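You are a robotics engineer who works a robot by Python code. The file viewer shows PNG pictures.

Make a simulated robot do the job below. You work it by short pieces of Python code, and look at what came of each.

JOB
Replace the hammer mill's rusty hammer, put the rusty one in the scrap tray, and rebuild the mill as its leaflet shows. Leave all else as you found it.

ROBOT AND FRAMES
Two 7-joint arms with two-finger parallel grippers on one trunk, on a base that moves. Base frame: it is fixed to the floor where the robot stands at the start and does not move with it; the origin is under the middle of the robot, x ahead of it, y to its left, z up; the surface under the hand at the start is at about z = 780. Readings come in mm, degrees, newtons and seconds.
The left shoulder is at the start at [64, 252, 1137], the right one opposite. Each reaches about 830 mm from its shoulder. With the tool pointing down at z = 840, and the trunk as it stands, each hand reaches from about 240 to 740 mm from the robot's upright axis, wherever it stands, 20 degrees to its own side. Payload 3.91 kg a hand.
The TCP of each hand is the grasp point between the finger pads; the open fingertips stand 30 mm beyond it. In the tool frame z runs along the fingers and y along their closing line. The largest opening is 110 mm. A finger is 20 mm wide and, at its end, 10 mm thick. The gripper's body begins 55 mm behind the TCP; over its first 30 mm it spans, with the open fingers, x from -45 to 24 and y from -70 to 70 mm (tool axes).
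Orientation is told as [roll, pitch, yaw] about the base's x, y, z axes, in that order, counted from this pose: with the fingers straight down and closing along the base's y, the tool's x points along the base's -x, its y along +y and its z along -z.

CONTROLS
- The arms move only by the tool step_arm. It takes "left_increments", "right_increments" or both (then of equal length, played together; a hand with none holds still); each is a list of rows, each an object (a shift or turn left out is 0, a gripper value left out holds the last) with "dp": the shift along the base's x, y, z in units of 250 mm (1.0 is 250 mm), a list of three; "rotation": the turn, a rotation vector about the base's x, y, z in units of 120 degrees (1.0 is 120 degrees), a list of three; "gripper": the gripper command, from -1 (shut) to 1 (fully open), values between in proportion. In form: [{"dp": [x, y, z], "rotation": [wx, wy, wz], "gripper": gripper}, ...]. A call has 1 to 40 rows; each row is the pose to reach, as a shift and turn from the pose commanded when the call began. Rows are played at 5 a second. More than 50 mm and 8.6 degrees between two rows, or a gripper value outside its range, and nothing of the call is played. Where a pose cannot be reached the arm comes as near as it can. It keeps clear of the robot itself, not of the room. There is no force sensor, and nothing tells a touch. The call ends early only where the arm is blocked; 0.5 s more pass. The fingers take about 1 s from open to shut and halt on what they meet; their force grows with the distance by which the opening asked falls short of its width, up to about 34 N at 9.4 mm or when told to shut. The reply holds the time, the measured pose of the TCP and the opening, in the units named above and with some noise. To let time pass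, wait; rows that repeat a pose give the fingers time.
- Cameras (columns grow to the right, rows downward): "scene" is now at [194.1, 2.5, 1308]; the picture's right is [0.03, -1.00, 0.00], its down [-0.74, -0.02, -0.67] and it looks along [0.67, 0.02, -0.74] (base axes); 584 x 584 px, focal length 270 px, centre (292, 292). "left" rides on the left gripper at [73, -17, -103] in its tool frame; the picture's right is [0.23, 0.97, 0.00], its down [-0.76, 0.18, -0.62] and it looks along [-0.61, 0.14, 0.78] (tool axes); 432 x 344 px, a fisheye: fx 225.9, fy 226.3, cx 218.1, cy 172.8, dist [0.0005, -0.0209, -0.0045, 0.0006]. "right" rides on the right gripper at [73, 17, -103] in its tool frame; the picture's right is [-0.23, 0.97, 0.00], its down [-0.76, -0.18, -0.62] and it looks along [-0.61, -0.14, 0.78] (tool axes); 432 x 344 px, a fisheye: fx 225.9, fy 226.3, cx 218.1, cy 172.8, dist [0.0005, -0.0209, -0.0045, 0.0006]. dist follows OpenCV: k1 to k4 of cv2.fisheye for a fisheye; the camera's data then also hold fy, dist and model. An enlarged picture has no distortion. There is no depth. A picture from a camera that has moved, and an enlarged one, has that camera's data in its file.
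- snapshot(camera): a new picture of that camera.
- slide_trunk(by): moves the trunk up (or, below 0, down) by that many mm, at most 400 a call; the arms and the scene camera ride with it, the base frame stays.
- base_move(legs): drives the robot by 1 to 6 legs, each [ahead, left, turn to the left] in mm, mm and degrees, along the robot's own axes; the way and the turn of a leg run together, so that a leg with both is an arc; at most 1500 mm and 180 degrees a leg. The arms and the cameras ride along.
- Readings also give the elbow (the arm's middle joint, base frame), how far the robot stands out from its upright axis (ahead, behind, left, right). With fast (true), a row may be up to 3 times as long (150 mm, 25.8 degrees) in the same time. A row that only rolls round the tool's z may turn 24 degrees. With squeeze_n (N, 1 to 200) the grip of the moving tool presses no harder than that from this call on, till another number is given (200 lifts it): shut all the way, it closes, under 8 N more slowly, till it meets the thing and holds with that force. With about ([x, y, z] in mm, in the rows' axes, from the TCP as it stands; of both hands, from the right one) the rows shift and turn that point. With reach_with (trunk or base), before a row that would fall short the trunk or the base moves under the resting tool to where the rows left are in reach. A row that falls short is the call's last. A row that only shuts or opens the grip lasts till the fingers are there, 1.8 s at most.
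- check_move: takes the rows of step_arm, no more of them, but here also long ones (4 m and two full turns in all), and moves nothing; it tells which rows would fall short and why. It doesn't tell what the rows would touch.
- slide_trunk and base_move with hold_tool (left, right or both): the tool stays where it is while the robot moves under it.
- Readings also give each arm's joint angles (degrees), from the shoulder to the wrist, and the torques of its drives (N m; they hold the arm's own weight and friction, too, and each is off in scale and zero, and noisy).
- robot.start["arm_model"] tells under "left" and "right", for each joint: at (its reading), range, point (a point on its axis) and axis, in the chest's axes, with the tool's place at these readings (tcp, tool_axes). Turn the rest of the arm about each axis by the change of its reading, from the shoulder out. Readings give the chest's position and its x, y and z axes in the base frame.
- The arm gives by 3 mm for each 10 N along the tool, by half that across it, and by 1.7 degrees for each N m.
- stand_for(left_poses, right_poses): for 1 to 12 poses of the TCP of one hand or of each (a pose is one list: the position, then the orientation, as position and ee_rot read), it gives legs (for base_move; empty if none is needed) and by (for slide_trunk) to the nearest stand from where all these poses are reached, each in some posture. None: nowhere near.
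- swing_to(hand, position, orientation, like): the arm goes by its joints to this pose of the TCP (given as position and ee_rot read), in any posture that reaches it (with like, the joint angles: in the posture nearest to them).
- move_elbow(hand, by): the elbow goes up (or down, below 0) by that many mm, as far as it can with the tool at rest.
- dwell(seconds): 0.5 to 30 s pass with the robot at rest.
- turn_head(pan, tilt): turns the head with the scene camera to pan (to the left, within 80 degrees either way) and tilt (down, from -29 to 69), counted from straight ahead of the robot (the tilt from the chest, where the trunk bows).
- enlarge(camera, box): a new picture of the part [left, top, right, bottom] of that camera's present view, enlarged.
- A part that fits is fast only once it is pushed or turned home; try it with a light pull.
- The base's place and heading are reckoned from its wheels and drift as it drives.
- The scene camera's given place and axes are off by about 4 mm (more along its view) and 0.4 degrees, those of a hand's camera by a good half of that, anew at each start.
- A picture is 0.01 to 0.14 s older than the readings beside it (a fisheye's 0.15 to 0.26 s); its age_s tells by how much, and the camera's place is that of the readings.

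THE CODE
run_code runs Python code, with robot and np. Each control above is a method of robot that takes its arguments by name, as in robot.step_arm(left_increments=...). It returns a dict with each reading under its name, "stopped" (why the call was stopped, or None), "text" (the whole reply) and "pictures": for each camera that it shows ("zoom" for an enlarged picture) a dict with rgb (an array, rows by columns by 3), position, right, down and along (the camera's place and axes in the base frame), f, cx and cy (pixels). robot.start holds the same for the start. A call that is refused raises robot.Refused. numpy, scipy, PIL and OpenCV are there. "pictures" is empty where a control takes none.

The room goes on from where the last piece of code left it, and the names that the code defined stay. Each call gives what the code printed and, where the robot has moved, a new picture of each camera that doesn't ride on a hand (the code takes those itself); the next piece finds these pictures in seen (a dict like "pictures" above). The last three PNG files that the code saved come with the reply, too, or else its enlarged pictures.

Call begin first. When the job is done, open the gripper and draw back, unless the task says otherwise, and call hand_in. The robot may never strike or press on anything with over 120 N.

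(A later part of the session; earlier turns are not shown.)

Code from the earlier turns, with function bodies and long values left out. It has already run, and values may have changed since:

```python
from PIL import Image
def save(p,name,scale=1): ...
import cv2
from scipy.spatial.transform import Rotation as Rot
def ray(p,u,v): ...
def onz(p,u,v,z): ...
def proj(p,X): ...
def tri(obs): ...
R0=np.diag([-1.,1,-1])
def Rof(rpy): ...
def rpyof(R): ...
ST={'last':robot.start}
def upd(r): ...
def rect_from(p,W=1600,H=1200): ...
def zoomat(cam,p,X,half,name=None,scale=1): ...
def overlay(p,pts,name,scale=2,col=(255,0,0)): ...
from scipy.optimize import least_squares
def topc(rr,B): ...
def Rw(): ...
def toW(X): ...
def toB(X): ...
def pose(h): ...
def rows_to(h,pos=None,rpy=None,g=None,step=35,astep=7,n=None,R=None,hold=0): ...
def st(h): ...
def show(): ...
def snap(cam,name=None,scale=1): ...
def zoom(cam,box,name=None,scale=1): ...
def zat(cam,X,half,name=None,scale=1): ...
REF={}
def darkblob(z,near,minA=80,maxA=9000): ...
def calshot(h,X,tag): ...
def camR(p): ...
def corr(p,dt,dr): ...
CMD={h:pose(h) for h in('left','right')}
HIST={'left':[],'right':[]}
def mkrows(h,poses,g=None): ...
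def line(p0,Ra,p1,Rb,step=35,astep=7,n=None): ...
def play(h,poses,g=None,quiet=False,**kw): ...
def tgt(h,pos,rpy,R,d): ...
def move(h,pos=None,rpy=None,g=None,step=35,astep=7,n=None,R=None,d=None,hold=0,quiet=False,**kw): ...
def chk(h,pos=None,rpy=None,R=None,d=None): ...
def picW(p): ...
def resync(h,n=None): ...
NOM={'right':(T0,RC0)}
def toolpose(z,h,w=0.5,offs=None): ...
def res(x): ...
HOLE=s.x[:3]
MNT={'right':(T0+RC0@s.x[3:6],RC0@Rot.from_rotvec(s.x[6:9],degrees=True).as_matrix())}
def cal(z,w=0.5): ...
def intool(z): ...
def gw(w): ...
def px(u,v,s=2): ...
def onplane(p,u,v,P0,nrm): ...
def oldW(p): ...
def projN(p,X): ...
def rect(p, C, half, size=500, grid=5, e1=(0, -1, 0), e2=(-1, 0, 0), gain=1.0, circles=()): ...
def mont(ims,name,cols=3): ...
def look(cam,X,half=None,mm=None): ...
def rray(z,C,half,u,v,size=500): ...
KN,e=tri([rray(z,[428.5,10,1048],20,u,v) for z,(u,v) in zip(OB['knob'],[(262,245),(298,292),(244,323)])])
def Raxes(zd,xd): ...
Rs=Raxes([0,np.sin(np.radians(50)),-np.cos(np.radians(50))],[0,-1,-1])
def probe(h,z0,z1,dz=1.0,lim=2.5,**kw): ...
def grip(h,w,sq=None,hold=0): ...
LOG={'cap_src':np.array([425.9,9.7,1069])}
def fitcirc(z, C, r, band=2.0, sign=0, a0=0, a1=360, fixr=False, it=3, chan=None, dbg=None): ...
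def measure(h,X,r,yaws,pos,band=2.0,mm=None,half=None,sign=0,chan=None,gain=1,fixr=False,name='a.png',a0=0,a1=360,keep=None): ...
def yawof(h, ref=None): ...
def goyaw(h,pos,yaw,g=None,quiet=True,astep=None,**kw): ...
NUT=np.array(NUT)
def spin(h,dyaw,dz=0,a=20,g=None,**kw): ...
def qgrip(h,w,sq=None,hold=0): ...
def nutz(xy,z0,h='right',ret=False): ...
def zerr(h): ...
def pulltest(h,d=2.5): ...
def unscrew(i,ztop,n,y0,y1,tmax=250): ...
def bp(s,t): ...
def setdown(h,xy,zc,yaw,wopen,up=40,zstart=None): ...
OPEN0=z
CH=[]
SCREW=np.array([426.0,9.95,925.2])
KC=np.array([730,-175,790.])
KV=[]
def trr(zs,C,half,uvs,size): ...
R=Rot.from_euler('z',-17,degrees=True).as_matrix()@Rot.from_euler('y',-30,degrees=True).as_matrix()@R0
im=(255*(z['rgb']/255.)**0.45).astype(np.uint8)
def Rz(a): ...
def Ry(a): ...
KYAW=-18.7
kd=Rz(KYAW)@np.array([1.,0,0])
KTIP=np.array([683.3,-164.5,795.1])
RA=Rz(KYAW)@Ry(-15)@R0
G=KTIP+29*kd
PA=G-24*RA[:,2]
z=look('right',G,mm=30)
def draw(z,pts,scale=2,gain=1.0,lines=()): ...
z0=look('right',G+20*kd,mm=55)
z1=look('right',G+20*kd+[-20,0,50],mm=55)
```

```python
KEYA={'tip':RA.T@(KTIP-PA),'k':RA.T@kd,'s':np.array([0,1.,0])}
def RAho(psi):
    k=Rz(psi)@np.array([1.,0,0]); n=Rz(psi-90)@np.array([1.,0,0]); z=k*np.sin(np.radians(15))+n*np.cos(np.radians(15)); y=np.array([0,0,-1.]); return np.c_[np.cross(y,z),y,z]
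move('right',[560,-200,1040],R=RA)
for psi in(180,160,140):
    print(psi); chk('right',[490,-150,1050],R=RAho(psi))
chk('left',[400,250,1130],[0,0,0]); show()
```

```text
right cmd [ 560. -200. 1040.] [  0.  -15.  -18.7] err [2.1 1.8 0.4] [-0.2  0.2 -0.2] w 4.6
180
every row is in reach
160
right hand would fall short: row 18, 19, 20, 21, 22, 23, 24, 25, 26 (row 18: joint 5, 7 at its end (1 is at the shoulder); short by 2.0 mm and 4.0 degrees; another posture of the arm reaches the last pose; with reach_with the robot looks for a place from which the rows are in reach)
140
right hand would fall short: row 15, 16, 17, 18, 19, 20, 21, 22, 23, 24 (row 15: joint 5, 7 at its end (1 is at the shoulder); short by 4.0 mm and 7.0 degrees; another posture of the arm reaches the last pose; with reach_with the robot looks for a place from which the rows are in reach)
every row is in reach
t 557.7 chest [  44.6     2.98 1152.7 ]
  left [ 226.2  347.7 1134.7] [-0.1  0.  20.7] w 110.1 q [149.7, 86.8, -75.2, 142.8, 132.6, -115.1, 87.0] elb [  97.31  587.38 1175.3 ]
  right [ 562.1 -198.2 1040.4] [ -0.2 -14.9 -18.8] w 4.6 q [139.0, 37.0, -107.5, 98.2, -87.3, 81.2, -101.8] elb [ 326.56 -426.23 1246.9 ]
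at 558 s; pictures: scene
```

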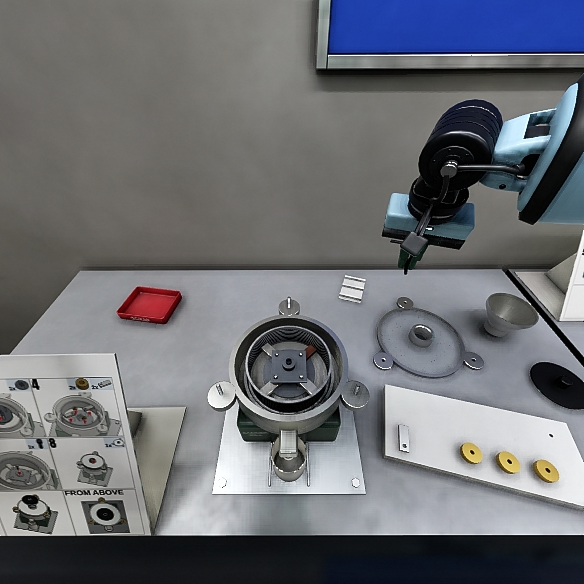

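```python
move('right',[500,-200,1060],[0,0,-18.7]); goyaw('right',None,-175)
chk('right',[490,-150,1050],R=RAho(180))
r=move('right',[490,-150,1050],R=RAho(180)); show()
HIST['left']=[]; CMD['left']=pose('left')
for pos in([400,250,1130],[420,200,1130],[420,150,1120],[420,120,1130],[420,100,1120]):
    move('left',pos,[0,0,0])
resync('left'); show()
```

```text
right cmd [ 500. -200. 1060.] [  0.    0.  -18.7] err [2.  0.7 1.2] [-0.2 -0.2 -0. ] w 4.6
every row is in reach
right cmd [ 490. -150. 1050.] [ -90.   -0. -165.] err [ 0.7  0.4 -0.4] [ 0.2 -0.1  0.1] w 4.6
t 563.9 chest [  44.1     3.55 1151.8 ]
  left [ 225.9  347.7 1135.2] [-0.1 -0.1 20.7] w 110.1 q [149.8, 86.7, -75.1, 142.7, 132.7, -115.2, 87.0] elb [  99.96  586.04 1174.5 ]
  right [ 490.7 -149.6 1049.6] [ -90.2    0.2 -164.9] w 4.6 q [104.2, 52.9, -88.5, 90.3, -3.8, 67.5, -9.0] elb [ 285.57 -496.86 1097.4 ]
left cmd [ 400.  250. 1130.] [-0.  0.  0.] err [ 0.2  0.8 -0.8] [-0.1  0.  -0.1] w 110.1
left cmd [ 420.  200. 1130.] [0. 0. 0.] err [-1.5  1.4  0.9] [-0.1 -0.   0. ] w 110.1
left cmd [ 420.  150. 1120.] [0. 0. 0.] err [-1.1  0.8  0.6] [-0.1 -0.   0. ] w 110.1
left cmd [ 420.  120. 1130.] [0. 0. 0.] err [0.7 0.4 0.1] [-0.1 -0.   0. ] w 110.1
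left cmd [ 420.  100. 1120.] [0. 0. 0.] err [-1.1  0.4 -0.4] [-0.1 -0.   0. ] w 110.1
resync left [-0.56  0.76  0.08 -0.1   0.   -0.02] 5
t 568.5 chest [  43.62    3.39 1153.1 ]
  left [ 418.9  100.4 1119.6] [-0.1  0.   0. ] w 110.1 q [136.7, 29.8, -85.0, 108.3, 112.0, -98.3, 80.9] elb [ 345.46  394.85 1253.6 ]
  right [ 491.2 -150.1 1049.2] [ -90.1    0.1 -164.9] w 4.6 q [104.0, 52.8, -88.7, 90.1, -3.9, 67.6, -9.1] elb [ 280.54 -498.2  1100.1 ]
at 568 s; pictures: scene
```

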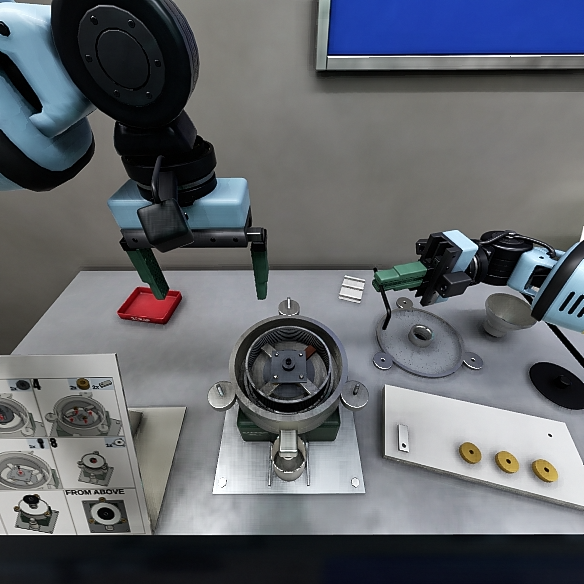

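```python
PH=[]
for sx,sy in((1,1),(1,-1),(-1,-1),(-1,1)):
    X=np.array([426+21.2*sx,9.95+21.2*sy,911]); obs=[]
    for z,z2 in CH:
        C,rr,q=fitcirc(z,X,3.7,1.0,+1); obs.append((z,*proj(z,C)))
    P,e=tri(obs); print(P,e,round(rr,2)); PH.append(P)
PH=np.array(PH); print(PH.mean(0))
SO=[(REF['nuts'],px(581,252),KN),(REF['nuts'],px(1047,750),[*NUT[0][:2],957]),(REF['nuts'],px(122,752),[*NUT[2][:2],957]),(REF['board'],px(981,613),HOLE),
    (OPEN0,px(593,521),SCREW),(OPEN0,px(454,451),PH[0]),(OPEN0,px(739,450),PH[1]),(OPEN0,px(746,715),PH[2]),(OPEN0,px(442,715),PH[3]),(REF['nuts'],px(1029,192),KTIP)]
def sres(x):
    out=[]
    for z,uv,X in SO:
        q=corr(z,x[:3],x[3:]); out+=list((proj(q,X)-uv)*np.linalg.norm(X-q['position'])/q['f'])
    return np.r_[out,x[:3]/16,x[3:]/1.5]
s=least_squares(sres,np.zeros(6)); print(s.x,s.fun[:-6].reshape(-1,2).T); SCORR=(s.x[:3],s.x[3:])
LZ=[]
move('left',[426,40,1030],[0,0,0],g=gw(60)); 
for pos,yw in(([426,10,985],0),([426,10,985],70),([426,10,985],-70),([426,10,985],-150),([426,10,1030],-150),([426,10,1030],-40),([426,10,1030],50)):
    goyaw('left',pos,yw); upd(robot.dwell(seconds=0.5)); LZ.append(zat('left',np.array([426,10,915.]),45)); print(ST['last']['left_joint angles'],HIST['left'][-1])
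mont([z['rgb'] for z in LZ],'a.png',4)
```

```text
[447.01  31.06 909.32] [0.23, 0.6, 0.57, 0.18] 3.75
[446.92 -10.96 909.36] [0.22, 0.57, 0.49, 0.13] 3.71
[404.89 -10.94 909.34] [0.15, 0.51, 0.47, 0.16] 3.74
[404.94  31.07 909.42] [0.2, 0.53, 0.51, 0.22] 3.79
[425.94  10.06 909.36]
[ 1.2  -2.2  -7.65 -0.16 -0.22  0.2 ] [[ 0.04  0.62  0.38 -0.07 -0.09 -0.07 -0.55 -0.59 -0.06  0.38]
 [-0.32 -0.04 -0.1  -0.06  0.08  0.23  0.34 -0.02 -0.02 -0.07]]
left cmd [ 426.   40. 1030.] [0. 0. 0.] err [ 0.2 -0.9  0.3] [-0.  0. -0.] w 60.0
[125.9, 15.4, -94.9, 104.3, 98.5, -85.3, 88.2] [-0.73 -0.71  0.3  -0.1  -0.    0.  ]
[128.2, 15.0, -97.8, 104.2, 100.3, -82.7, 157.7] [ 0.07 -0.24  2.   -0.    0.   -0.  ]
[121.6, 15.5, -91.4, 104.0, 95.5, -88.9, 18.3] [ 0.86 -0.4  -0.7   0.03  0.22 -0.1 ]
[119.8, 15.5, -89.1, 104.0, 94.1, -91.1, -61.4] [ 1.46 -0.62 -0.4   0.17  0.1   0.  ]
!! left [ 426.1   10.4 1000.2] [ 0.   0.1 98.6] w 60.0 stopped: None ['left hand out of reach, approached as far as the arm can: row 17 (row 17: joint 7 at its end (1 is at the shoulder); short by 1.0 mm and 6.0 degrees)']
Traceback (most recent call last):
  File "code60", line 19, in <module>
    goyaw('left',pos,yw); upd(robot.dwell(seconds=0.5)); LZ.append(zat('left',np.array([426,10,915.]),45)); print(ST['last']['left_joint angles'],HIST['left'][-1])
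                                                                                                                                                  ~~~~~~~~~~~~^^^^
IndexError: list index out of range
at 581 s; pictures: scene, 969_zoom.png, 973_zoom.png, 977_zoom.png
```

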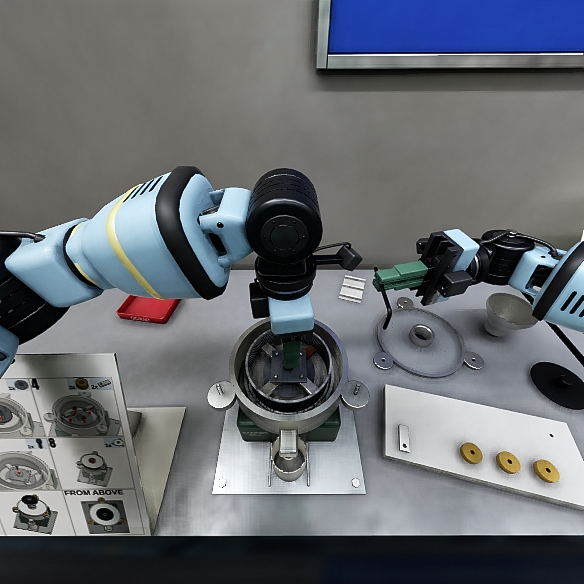

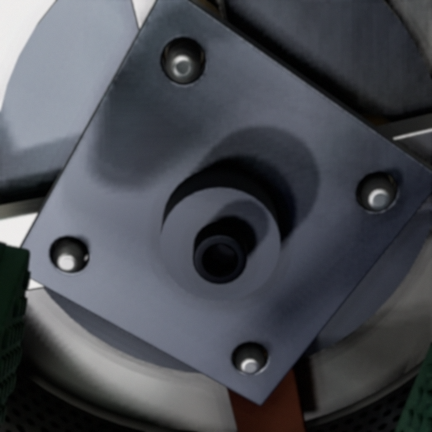

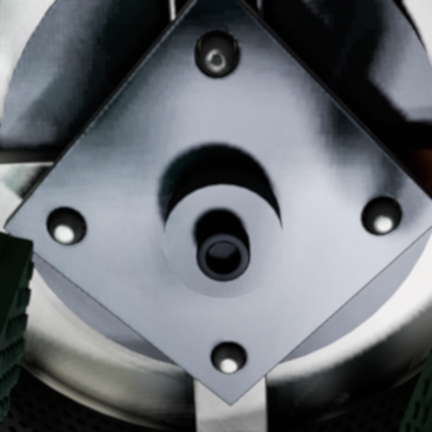

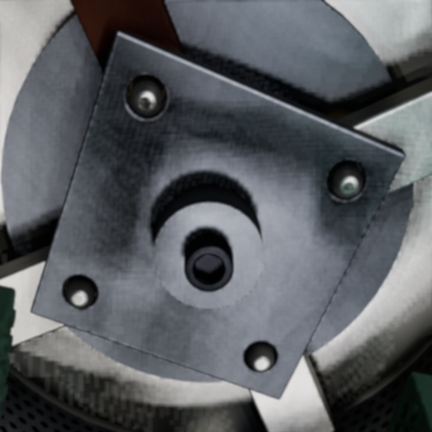

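```python
def yawof(h,ref=None):
    y=rpyof(CMD[h][1])[2]; q7=ST['last'][h+'_joint angles'][6]
    guess=(-105-q7) if h=='right' else (q7-88)
    return y+360*np.round((guess-y)/360)
print(yawof('left'),ST['last']['left_joint angles'])
LZ=LZ[:5]
for pos,yw in(([426,10,1030],-200),([426,10,1030],-110),([426,10,1030],-40),([426,10,1030],50),([446,10,1000],0),([426,10,1000],0)):
    goyaw('left',pos,yw); upd(robot.dwell(seconds=0.5)); LZ.append(zat('left',np.array([426,10,915.]),45))
Hl=np.array(HIST['left']); offL=Hl.mean(0); print(Hl,offL)
TL=np.mean([z['state']['left'][1].T@(z['position']-z['state']['left'][0]) for z in LZ],0)
RL=Rot.from_matrix([z['state']['left'][1].T@camR(z) for z in LZ]).mean().as_matrix(); NOM['left']=(TL,RL); print(TL)
PTS=[*PH,SCREW]
man={2:[(183,60),(377,192),(250,358),(69,254),(219,259)],3:[(217,54),(382,215),(228,357),(66,226),(223,257)],4:[(146,97),(346,181),(261,356),(80,291),(209,267)]}
LO=[]
for i,uvs in man.items():
    for uv in uvs:
        j=np.argmin([np.linalg.norm(proj(LZ[i],X)-uv) for X in PTS]); LO.append((i,np.array(uv,float),PTS[j]))
def lcam(i,x):
    z=dict(LZ[i]); p,R=toolpose(z,'left',0.5 if i!=4 else 0,offL if i>4 else None); z['position']=p+R@TL; z['right'],z['down'],z['along']=(R@RL).T; return corr(z,x[:3],x[3:])
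def lres(x):
    out=[]
    for i,uv,X in LO:
        q=lcam(i,x); out+=list((proj(q,X)-uv)*np.linalg.norm(X-q['position'])/q['f'])
    return np.r_[out,x[:3]/8,x[3:]/0.8]
s=least_squares(lres,np.zeros(6)); print(s.x,np.std(s.fun[:-6]))
LO=[]
for i in range(len(LZ)):
    q=lcam(i,s.x)
    for X in PH:
        C,rr,qq=fitcirc(q,X,3.75,1.0,+1)
        if qq>0.6 and abs(rr-3.75)<0.3: LO.append((i,proj(q,C),X))
s=least_squares(lres,s.x); print(len(LO),s.x,np.std(s.fun[:-6]))
MNT['left']=(TL+RL@s.x[:3],RL@Rot.from_rotvec(s.x[3:],degrees=True).as_matrix()); resync('left')
```

```text
-261.4 [112.2, 14.5, -77.5, 104.0, 89.0, -102.0, -172.4]
[[ 0.22 -0.71 -1.4  -0.03 -0.09  0.3 ]
 [ 0.41 -0.33 -0.2  -0.03 -0.09  0.2 ]
 [ 0.41 -0.33 -1.9   0.23 -0.19 -0.  ]
 [ 1.01 -0.56 -3.6   0.31 -0.26  0.2 ]
 [ 2.14 -0.77 -2.2   0.    0.   -0.1 ]
 [ 0.25 -1.44 -2.3   0.   -0.1   0.1 ]] [ 0.74 -0.69 -1.93  0.08 -0.12  0.12]
[  73.11  -17.38 -103.74]
[ 0.48 -0.65  2.03  0.4  -0.14  0.06] 0.30892751073617797
42 [-1.27 -1.86  2.01  0.02  0.26  0.36] 0.3908291314542904
resync left [ 0.74 -0.69 -1.93  0.08 -0.12  0.12] 6
at 593 s; pictures: scene, 994_zoom.png, 998_zoom.png, 1002_zoom.png
```

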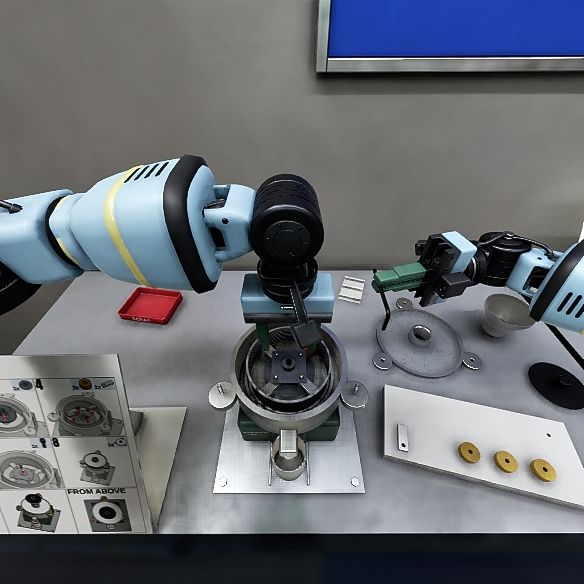

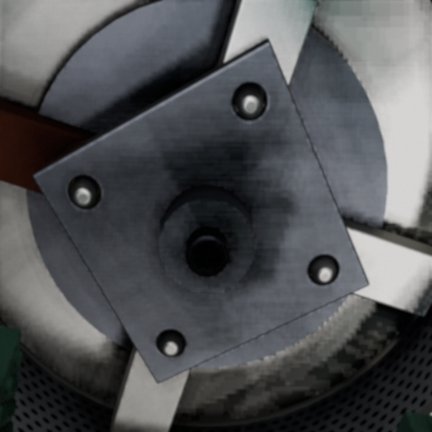

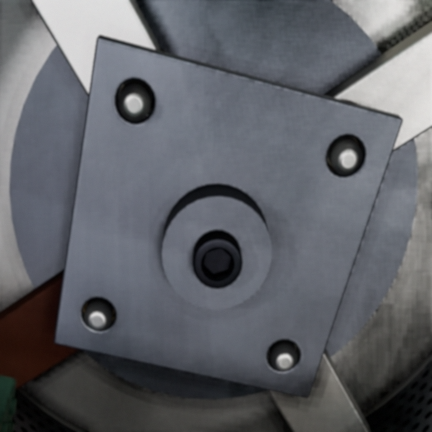

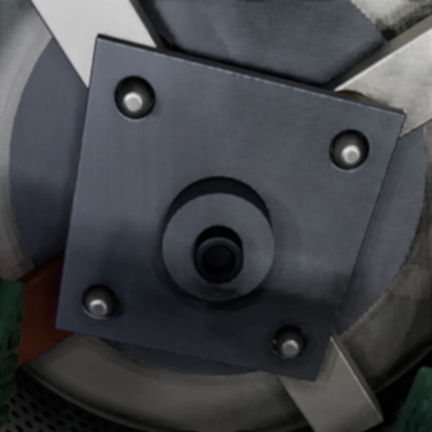

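```python
ims=[]
for z,z2 in CH[:3]:
    C,rr,q=fitcirc(z2,[425.9,9.9,925.2],3.2,0.8,+1); ims.append(rect(z2,C,6,size=400,gain=2.5,grid=0))
ims.append(rect(cal(OPEN0),SCREW,6,size=400,gain=2.5,grid=0))
for i in (4,9): ims.append(rect(lcam(i,s.x),SCREW,6,size=400,gain=2.5,grid=0))
mont(ims,'a.png',3)
def keyW(h,K,src=None):
    p,R=src or CMD[h]; return p+R@K['tip'],R@K['k'],R@K['s']
t_,k_,s_=keyW('right',KEYA); print(t_,k_,s_)
move('left',[426,10,1120],g=1); move('left',[440,-90,1130]); upd(robot.dwell(seconds=0.5))
zs=look('scene',t_+70*k_,mm=60); zl=look('left',t_+70*k_,mm=60)
pts=[t_+a*k_ for a in range(0,101,10)]+[t_+97*k_+a*s_ for a in (10,20,30)]
mont([draw(zs,pts,scale=1.5,gain=1.5),draw(zl,pts,gain=1.5)],'b.png')
```

```text
[ 512.79 -126.82 1050.  ] [-1. -0.  0.] [ 0.  0. -1.]
left cmd [ 426.   10. 1120.] [ 0.1 -0.1  0.1] err [1.1 0.3 0.7] [-0.1  0.1 -0. ] w 110.0
left cmd [ 440.  -90. 1130.] [ 0.1 -0.1  0.1] err [-0.1  0.1  1.1] [ 0.   0.1 -0. ] w 110.0
at 596 s; pictures: scene, a.png, b.png
```

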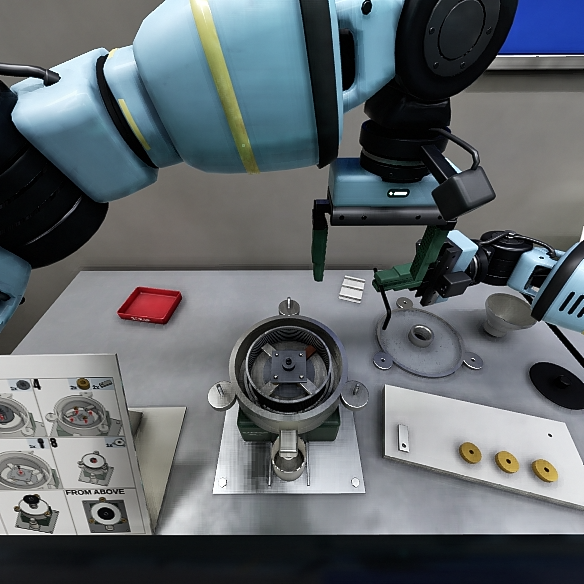

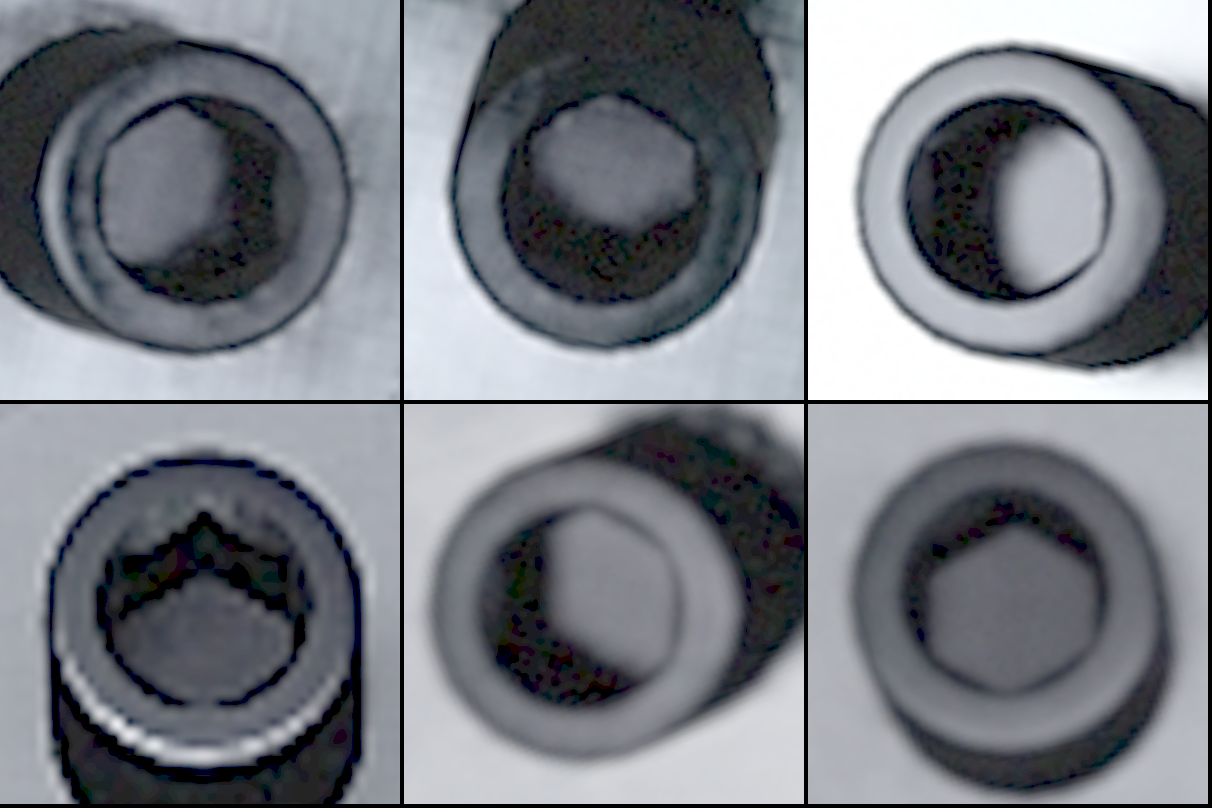

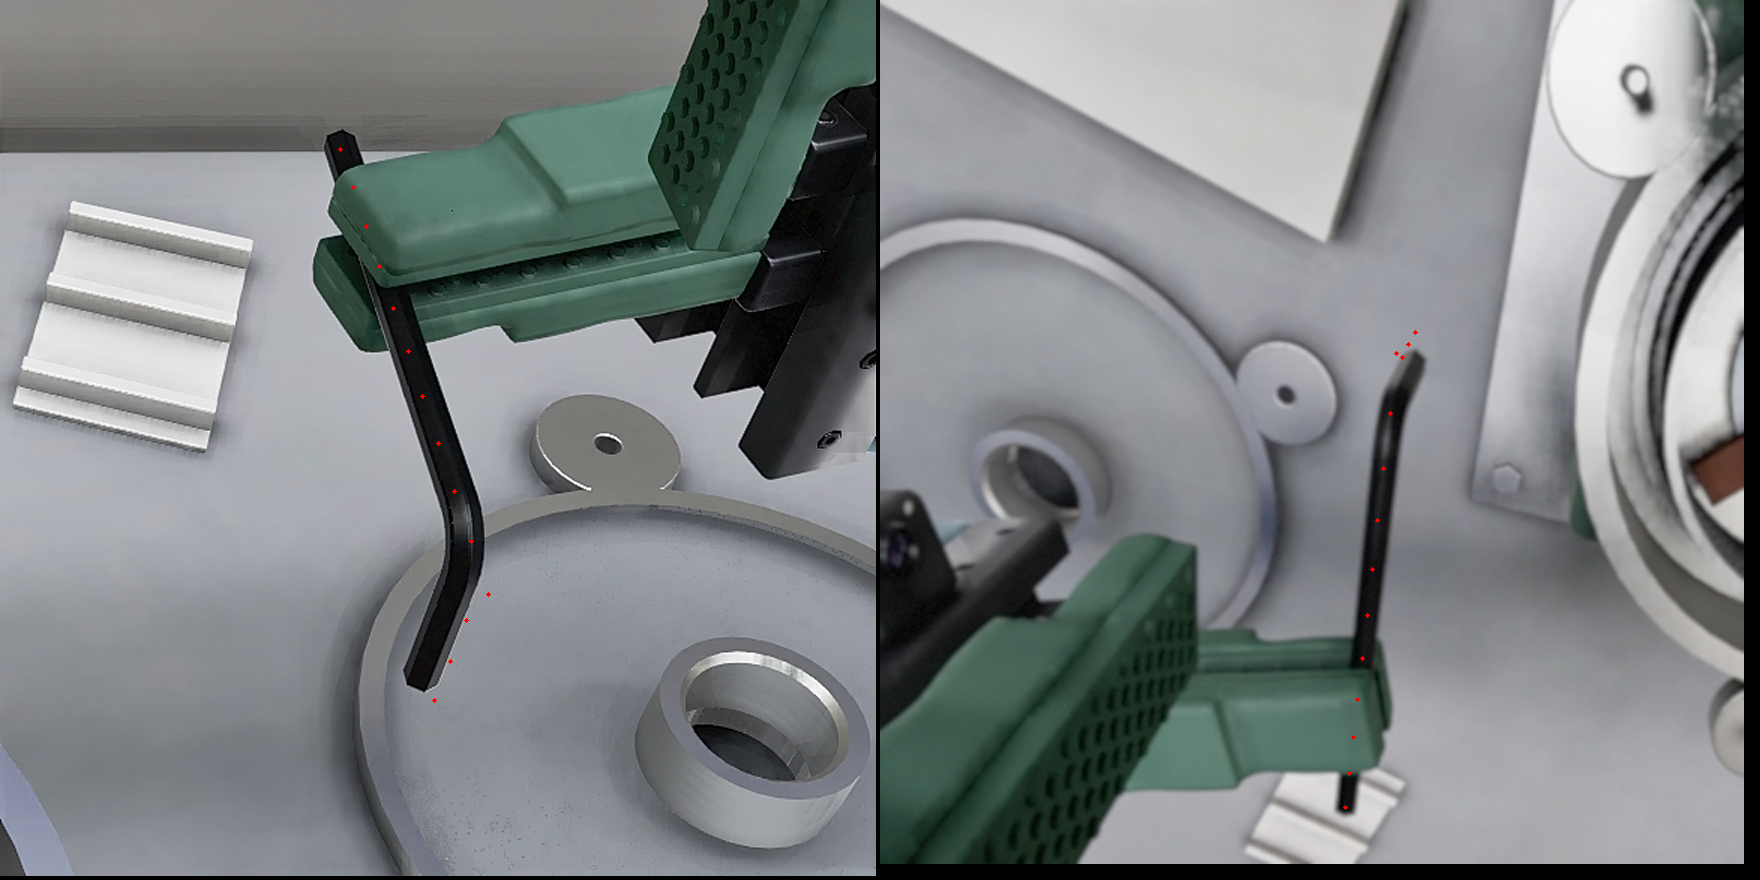

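```python
PB=t_+63*k_+np.array([0,0,25.]); print(PB)
move('left',PB+[0,0,45],[0,0,0],g=gw(22)); move('left',PB+[0,0,15],step=15); move('left',PB,step=8); upd(robot.dwell(seconds=0.5))
zs=look('scene',t_+70*k_,mm=90); zl=look('left',t_+70*k_,mm=40)
mont([draw(zs,[],scale=1.5,gain=1.5),draw(zl,pts,gain=1.5)],'b.png'); show()
```

```text
[ 449.79 -126.82 1075.  ]
left cmd [ 449.79 -126.82 1120.  ] [-0.  0. -0.] err [ 0.4 -0.5  0.6] [0.1 0.2 0.1] w 22.5
left cmd [ 449.79 -126.82 1090.  ] [-0.  0. -0.] err [-0.2 -0.3  1.6] [-0.   0.1  0.1] w 22.5
left cmd [ 449.79 -126.82 1075.  ] [-0.  0. -0.] err [ 0.8  0.9 -1.2] [-0.   0.2  0.1] w 22.5
t 598.7 chest [  43.24    3.27 1153.8 ]
  left [ 450.5 -125.8 1073.9] [0.  0.2 0.1] w 22.5 q [129.9, -9.8, -85.5, 70.2, 102.4, -96.5, 81.2] elb [ 374.48  169.23 1222.7 ]
  right [ 490.1 -149.  1050.7] [ -90.     0.1 -165. ] w 4.6 q [104.3, 52.8, -89.3, 90.1, -3.5, 67.6, -9.4] elb [ 284.02 -497.27 1100.1 ]
at 599 s; pictures: scene, b.png
```

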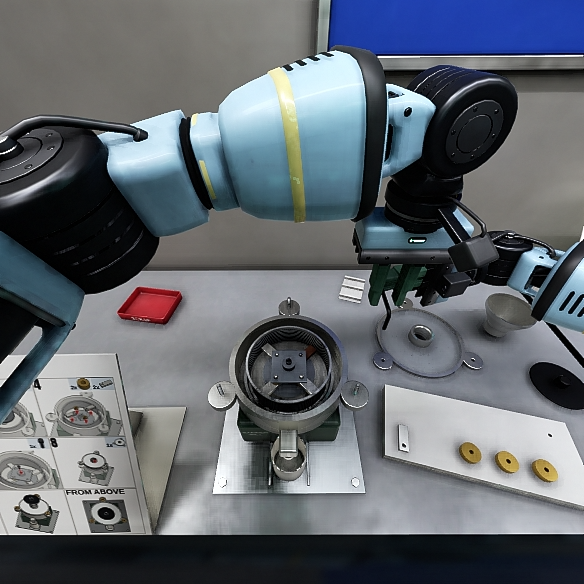

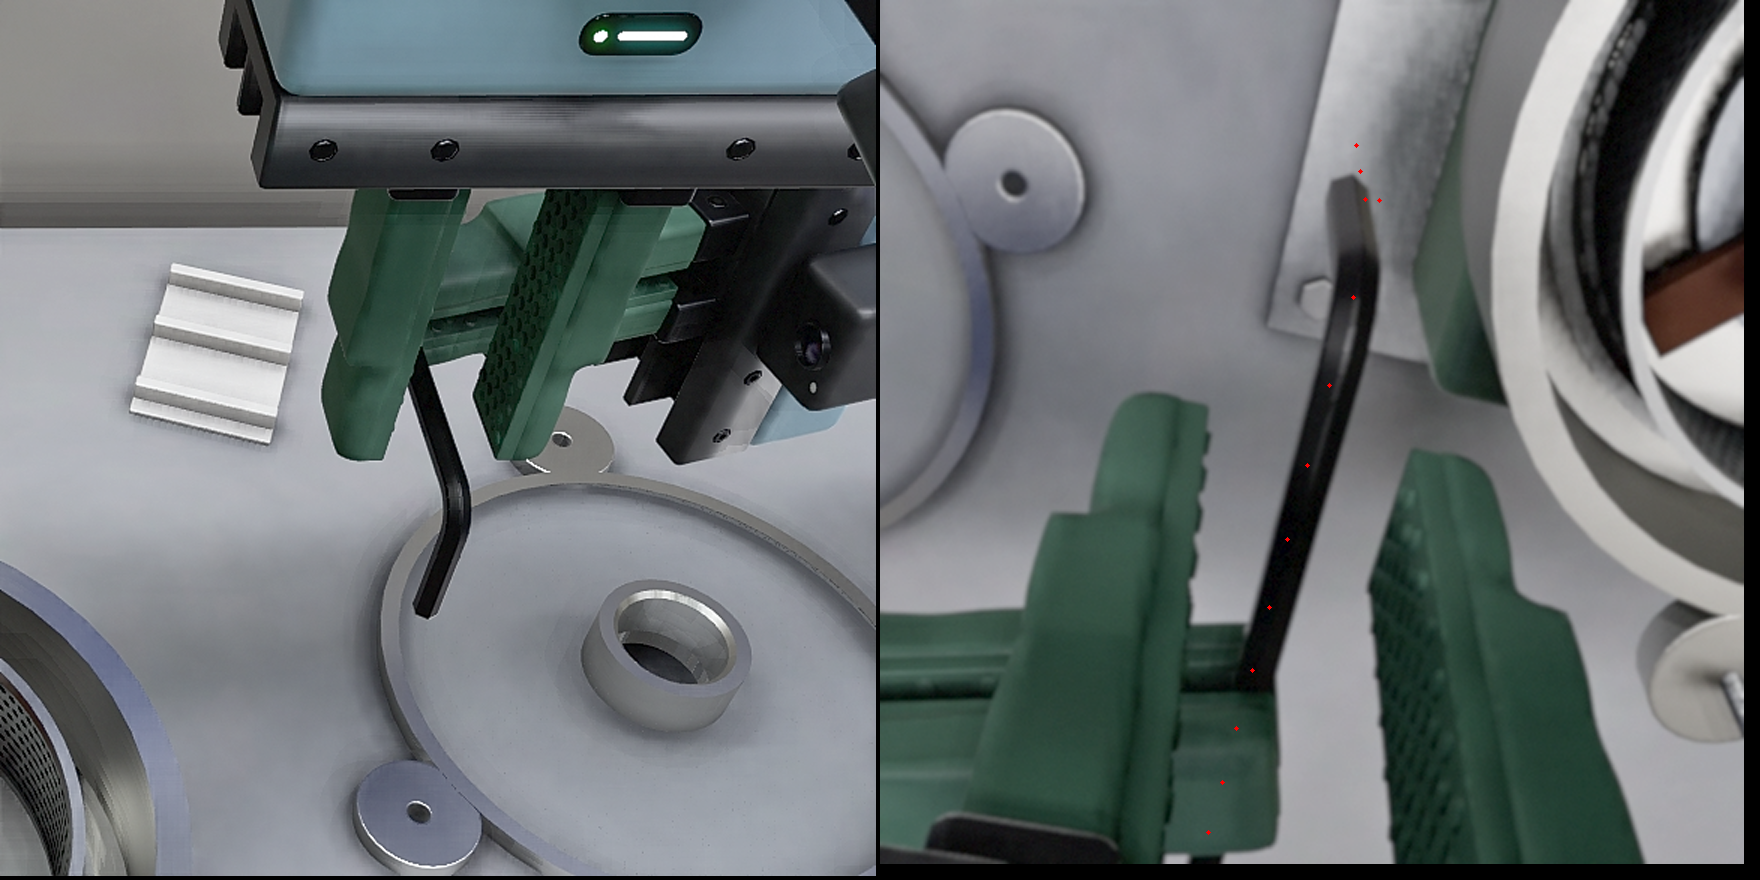

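```python
LOG['ho']=(CMD['left'][0].copy(),CMD['right'][0].copy(),CMD['right'][1].copy())
grip('left',0,200,hold=2); grip('right',30,hold=1)
move('right',d=-50*CMD['right'][1][:,2],step=15); grip('right',110,hold=1); grip('left',0)
zs=look('scene',t_+70*k_,mm=60); zl=look('left',t_+80*k_,mm=30); zr=look('right',t_+60*k_,mm=60)
mont([draw(zs,pts,scale=1.5,gain=1.5),draw(zl,pts,gain=1.5),draw(zr,pts,gain=1.5)],'b.png',2); show()
```

```text
left width 3.9 err [ 0.77  1.26 -1.    0.1   0.2   0.1 ]
right width 29.8 err [ 0.02  0.79  0.7   0.03 -0.1   0.1 ]
right cmd [ 502.94 -198.3  1050.  ] [ -90.   -0. -165.] err [-0.   0.6  1.2] [ 0.  -0.1  0.1] w 29.8
right width 110.2 err [-0.19  0.74  1.2   0.03 -0.1   0.1 ]
left width 3.9 err [ 0.77  0.94 -1.1  -0.    0.2   0.1 ]
t 603.2 chest [  43.24    3.27 1153.8 ]
  left [ 450.6 -125.9 1073.9] [0.  0.2 0.1] w 3.9 q [129.8, -9.8, -85.5, 70.2, 102.4, -96.5, 81.2] elb [ 374.48  169.23 1222.7 ]
  right [ 502.8 -197.6 1051.2] [ -90.     0.1 -164.9] w 110.2 q [103.9, 54.9, -88.2, 83.6, -3.9, 76.2, -9.2] elb [ 274.74 -502.64 1100.8 ]
at 603 s; pictures: scene, b.png
```

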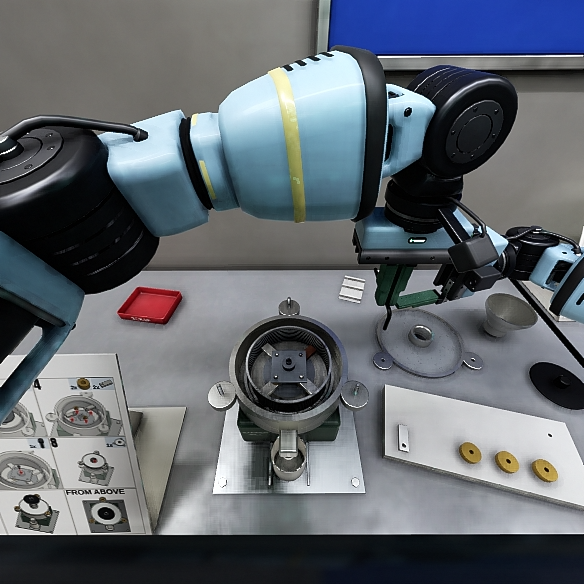

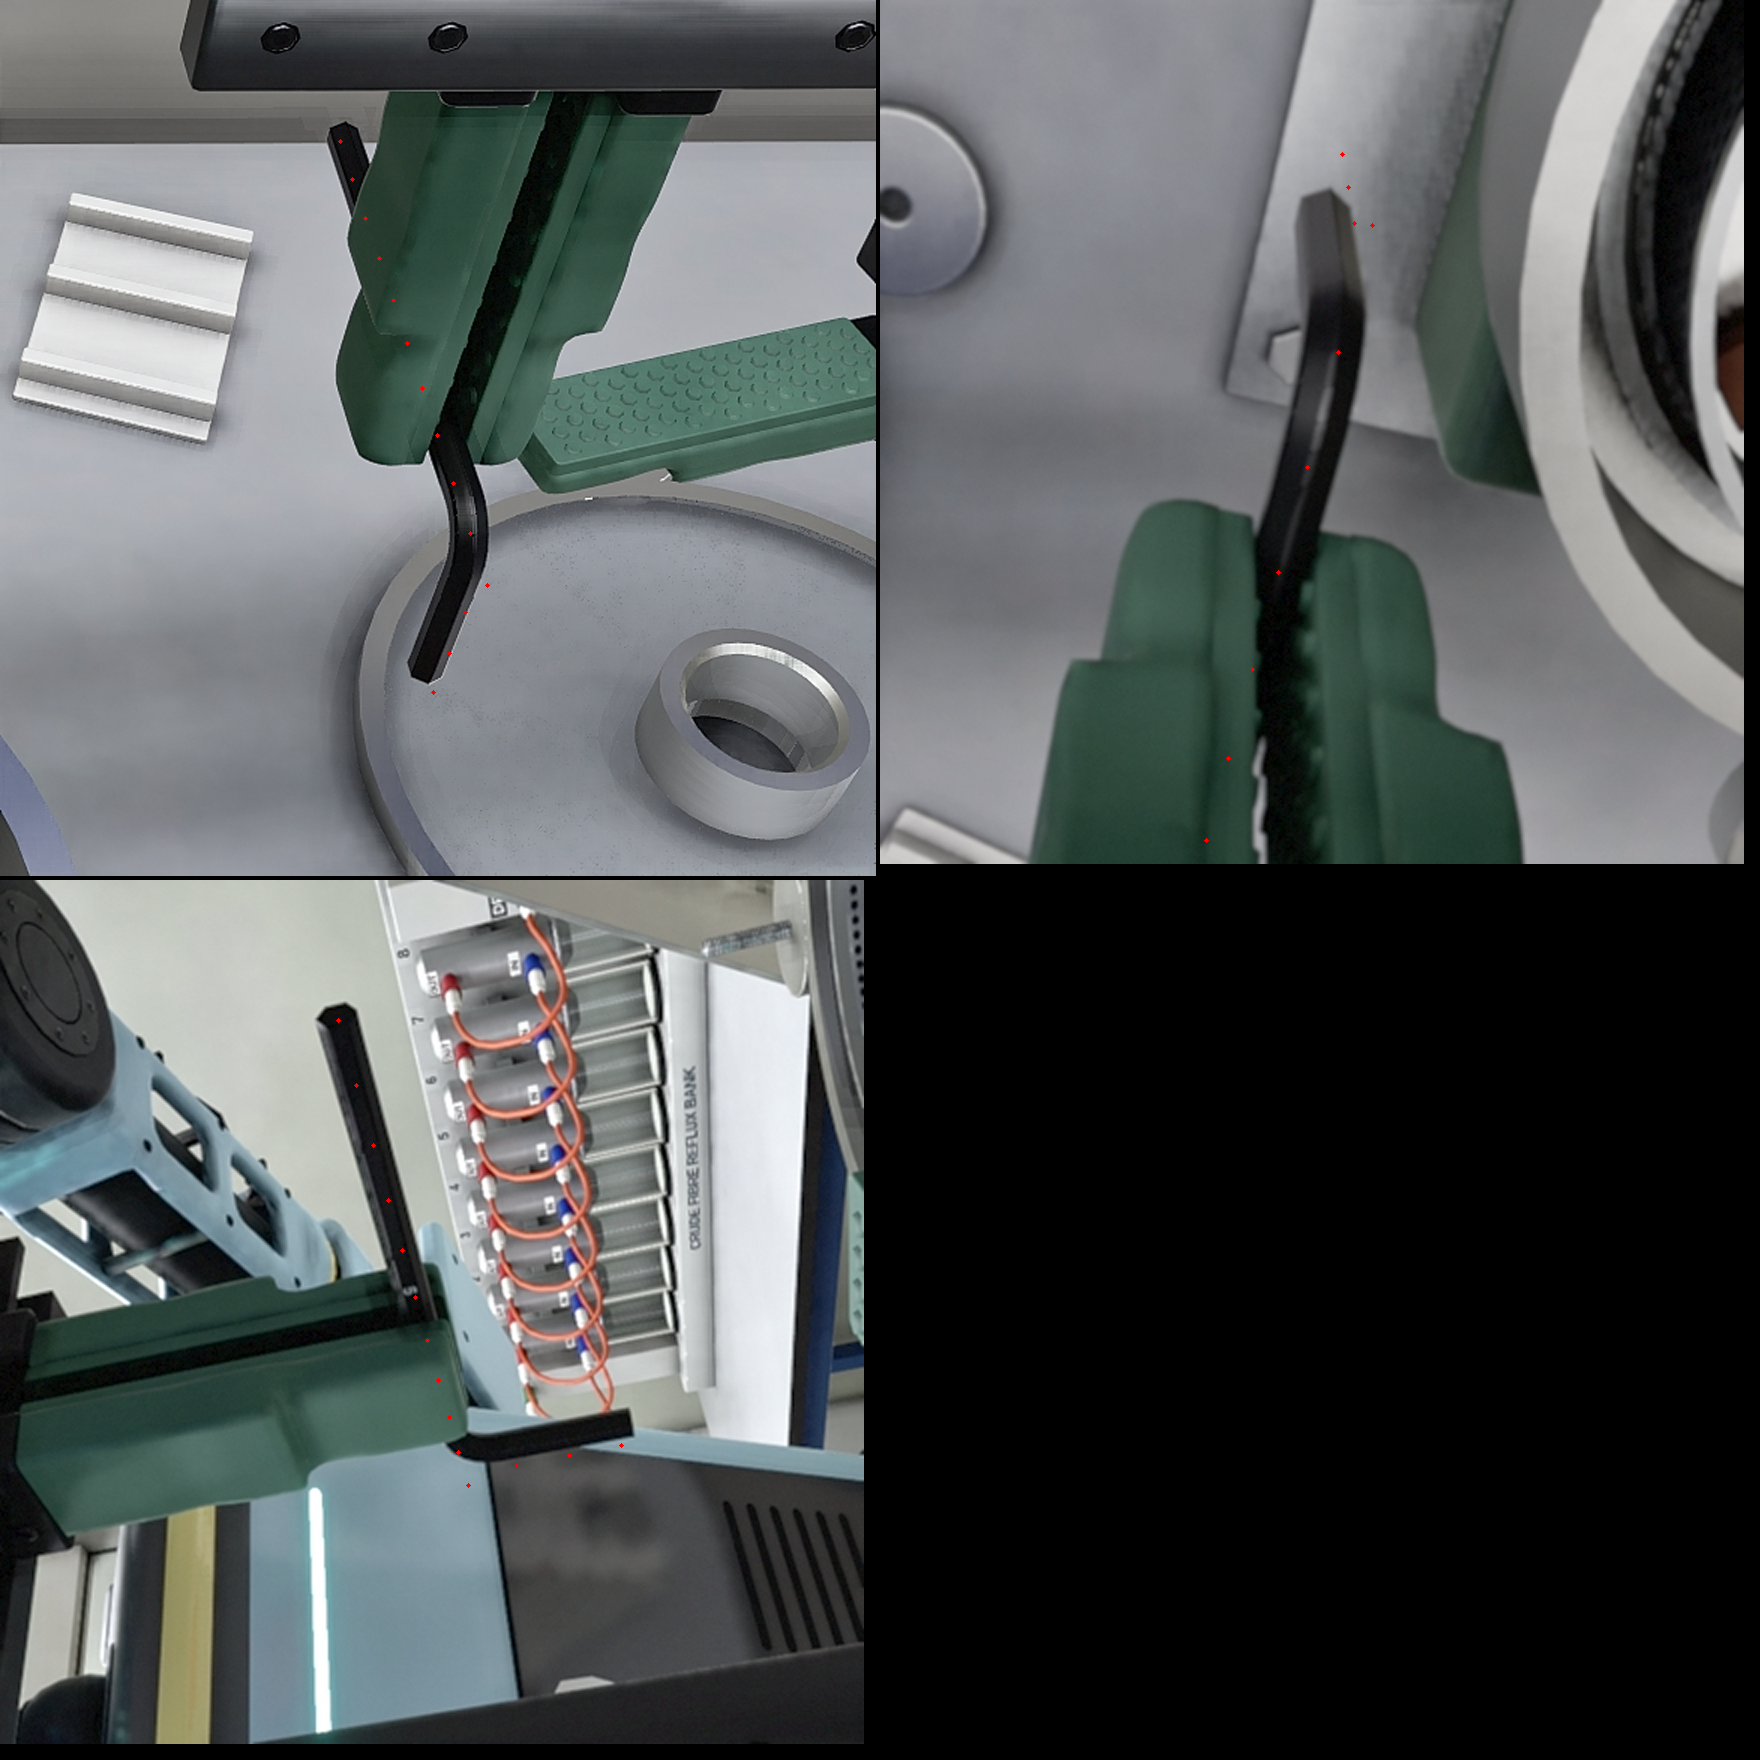

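```python
X,e=tri([(zs,*px(426,672,1.5)),(zr,*px(631,542))]); print(X,e,proj(zl,X)*2)
pB,RB=toolpose(zl,'left'); KT=RB.T@(X-pB); print('tip in left tool',KT)
def keypose(tip,yaw,Rk=np.eye(3)):
    R=Rz(yaw)@Rk@R0; return np.array(tip,float)-R@KT,R
move('right',d=-40*CMD['right'][1][:,2])
p,R=keypose(SCREW+[0,0,60],0); move('left',p+[0,0,30],R=R); 
move('right',[470,-230,1050],[0,0,-190]); goyaw('right',None,-270); move('right',[426,-180,1010],R=Rs); move('right',[426,-125,995],R=Rs)
p,R=keypose(SCREW+[0,0,8],0); move('left',p+[0,0,15],R=R); move('left',p,R=R); upd(robot.dwell(seconds=0.5))
def keyviews(name='a.png',half=12,C=None,cams=('scene','left','right')):
    C=SCREW+[0,0,2] if C is None else C; out={};ims=[]
    for c in cams:
        z=look(c,C); out[c]=z; d=C-z['position']; d/=np.linalg.norm(d)
        e1=np.cross(d,[0,0,1.]); e1/=np.linalg.norm(e1); e2=np.cross(d,e1)
        ims.append(rect(z,C,half,size=600,grid=0,e1=e1,e2=e2,gain=1.8)); z['view']=(C,e1,e2,half)
        k=300/half
        for X in [SCREW+[0,0,a] for a in range(0,15,2)]:
            u,v=proj(z,X); P=onplane(z,u,v,C,d); cv2.circle(ims[-1],(int(300+(P-C)@e1*k),int(300+(P-C)@e2*k)),1,(255,0,0),-1)
    mont(ims,name); return out
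def vray(z,u,v):
    C,e1,e2,half=z['view']; k=300/half; return (z,*proj(z,C+e1*(u-300)/k+e2*(v-300)/k))
V=keyviews(); show()
```

```text
[ 421.7  -127.29 1017.71] [0.46, 0.46] [439.27 209.8 ]
tip in left tool [28.24 -0.56 56.35]
right cmd [ 513.29 -236.93 1050.  ] [ -90.   -0. -165.] err [-0.3 -0.7  0.1] [ 0.  -0.1  0.1] w 110.2
left cmd [ 454.24   10.51 1071.55] [0. 0. 0.] err [-1.   2.1 -1.1] [-0.   0.2 -0. ] w 3.9
right cmd [ 470. -230. 1050.] [  0.  -0. 170.] err [0.9 0.5 0.4] [ 0.3 -0.2 -0.1] w 110.2
right cmd [ 426. -180. 1010.] [ -0. -50.  90.] err [ 0.8 -0.6 -1. ] [ 0.1 -0.1  0. ] w 110.2
right cmd [ 426. -125.  995.] [ -0. -50.  90.] err [ 0.2 -0.6 -0.3] [-0.1  0.1 -0.1] w 110.2
left cmd [ 454.24   10.51 1004.55] [0. 0. 0.] err [0.  2.1 1.4] [-0.   0.2  0.1] w 3.9
left cmd [454.24  10.51 989.55] [0. 0. 0.] err [-0.   1.7  1.5] [ 0.1  0.2 -0. ] w 3.9
t 614.6 chest [  42.16    2.39 1158.8 ]
  left [454.3  12.2 990.9] [0.  0.2 0.1] w 3.9 q [118.5, 15.1, -88.7, 98.2, 93.5, -91.7, 83.2] elb [ 388.95  313.47 1165.8 ]
  right [ 426.5 -125.9  994.7] [  0.  -50.2  89.9] w 110.2 q [126.7, 59.1, -109.8, 121.0, -53.4, 38.1, 130.0] elb [ 253.14 -517.32 1179.6 ]
at 615 s; pictures: scene, a.png
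```

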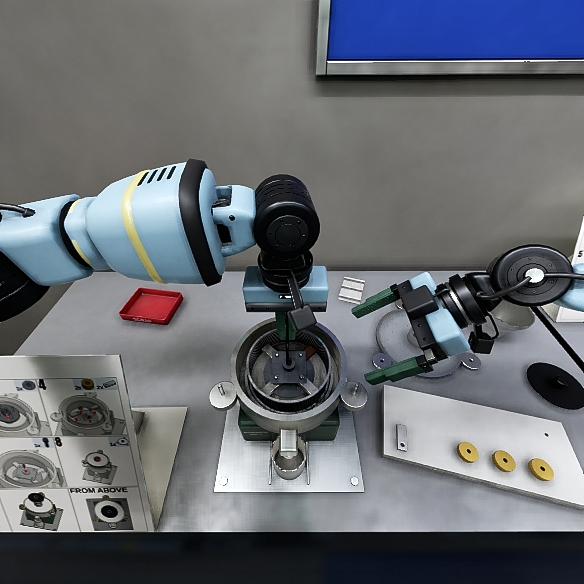

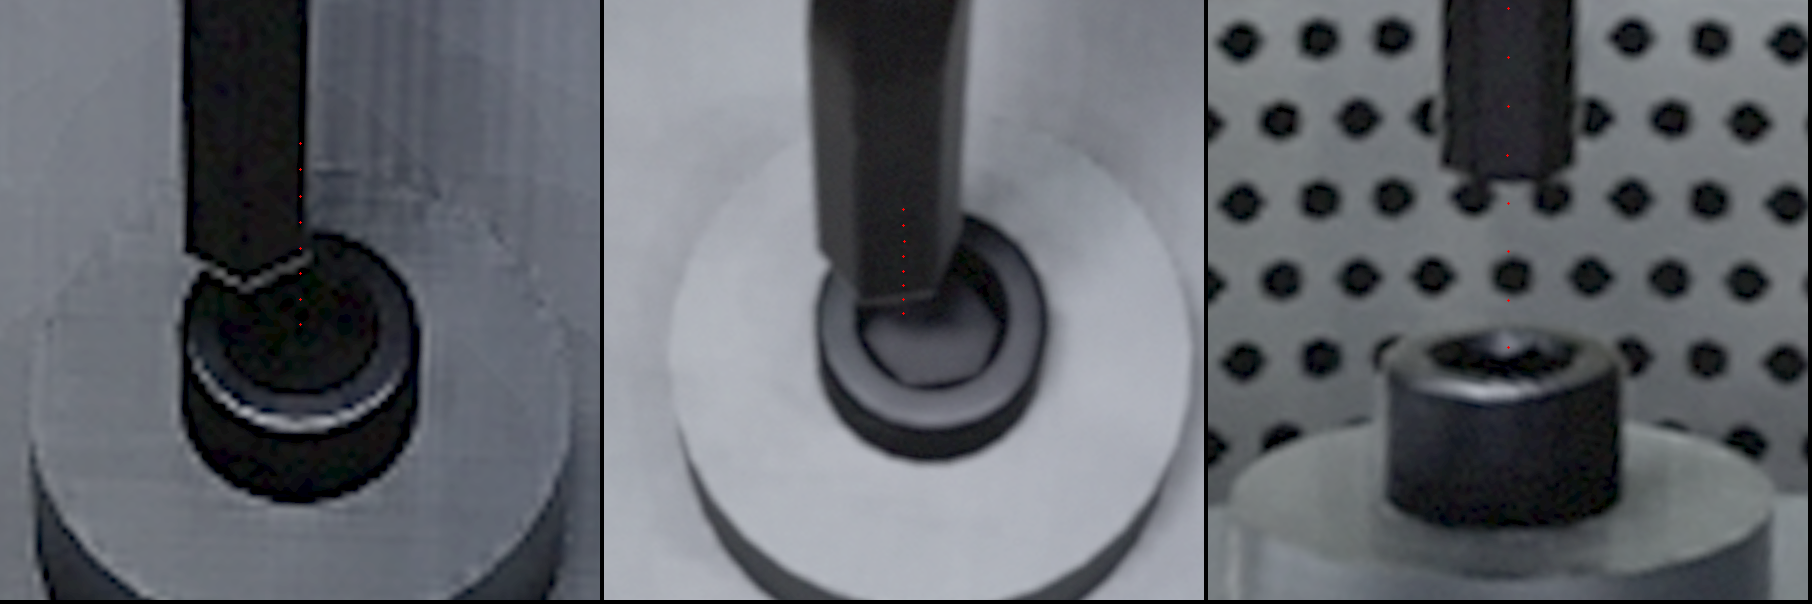

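```python
move('left',d=[-0.15,-2.2,-2]); move('left',d=[0,0,-3.7]); upd(robot.dwell(seconds=0.5)); V=keyviews()
```

```text
left cmd [454.09   8.31 987.55] [0. 0. 0.] err [ 0.1 -0.   0.3] [0.1 0.2 0.1] w 3.9
left cmd [454.09   8.31 983.85] [0. 0. 0.] err [-0.7  0.7  0.8] [-0.   0.2  0.1] w 3.9
at 616 s; pictures: scene, a.png
```

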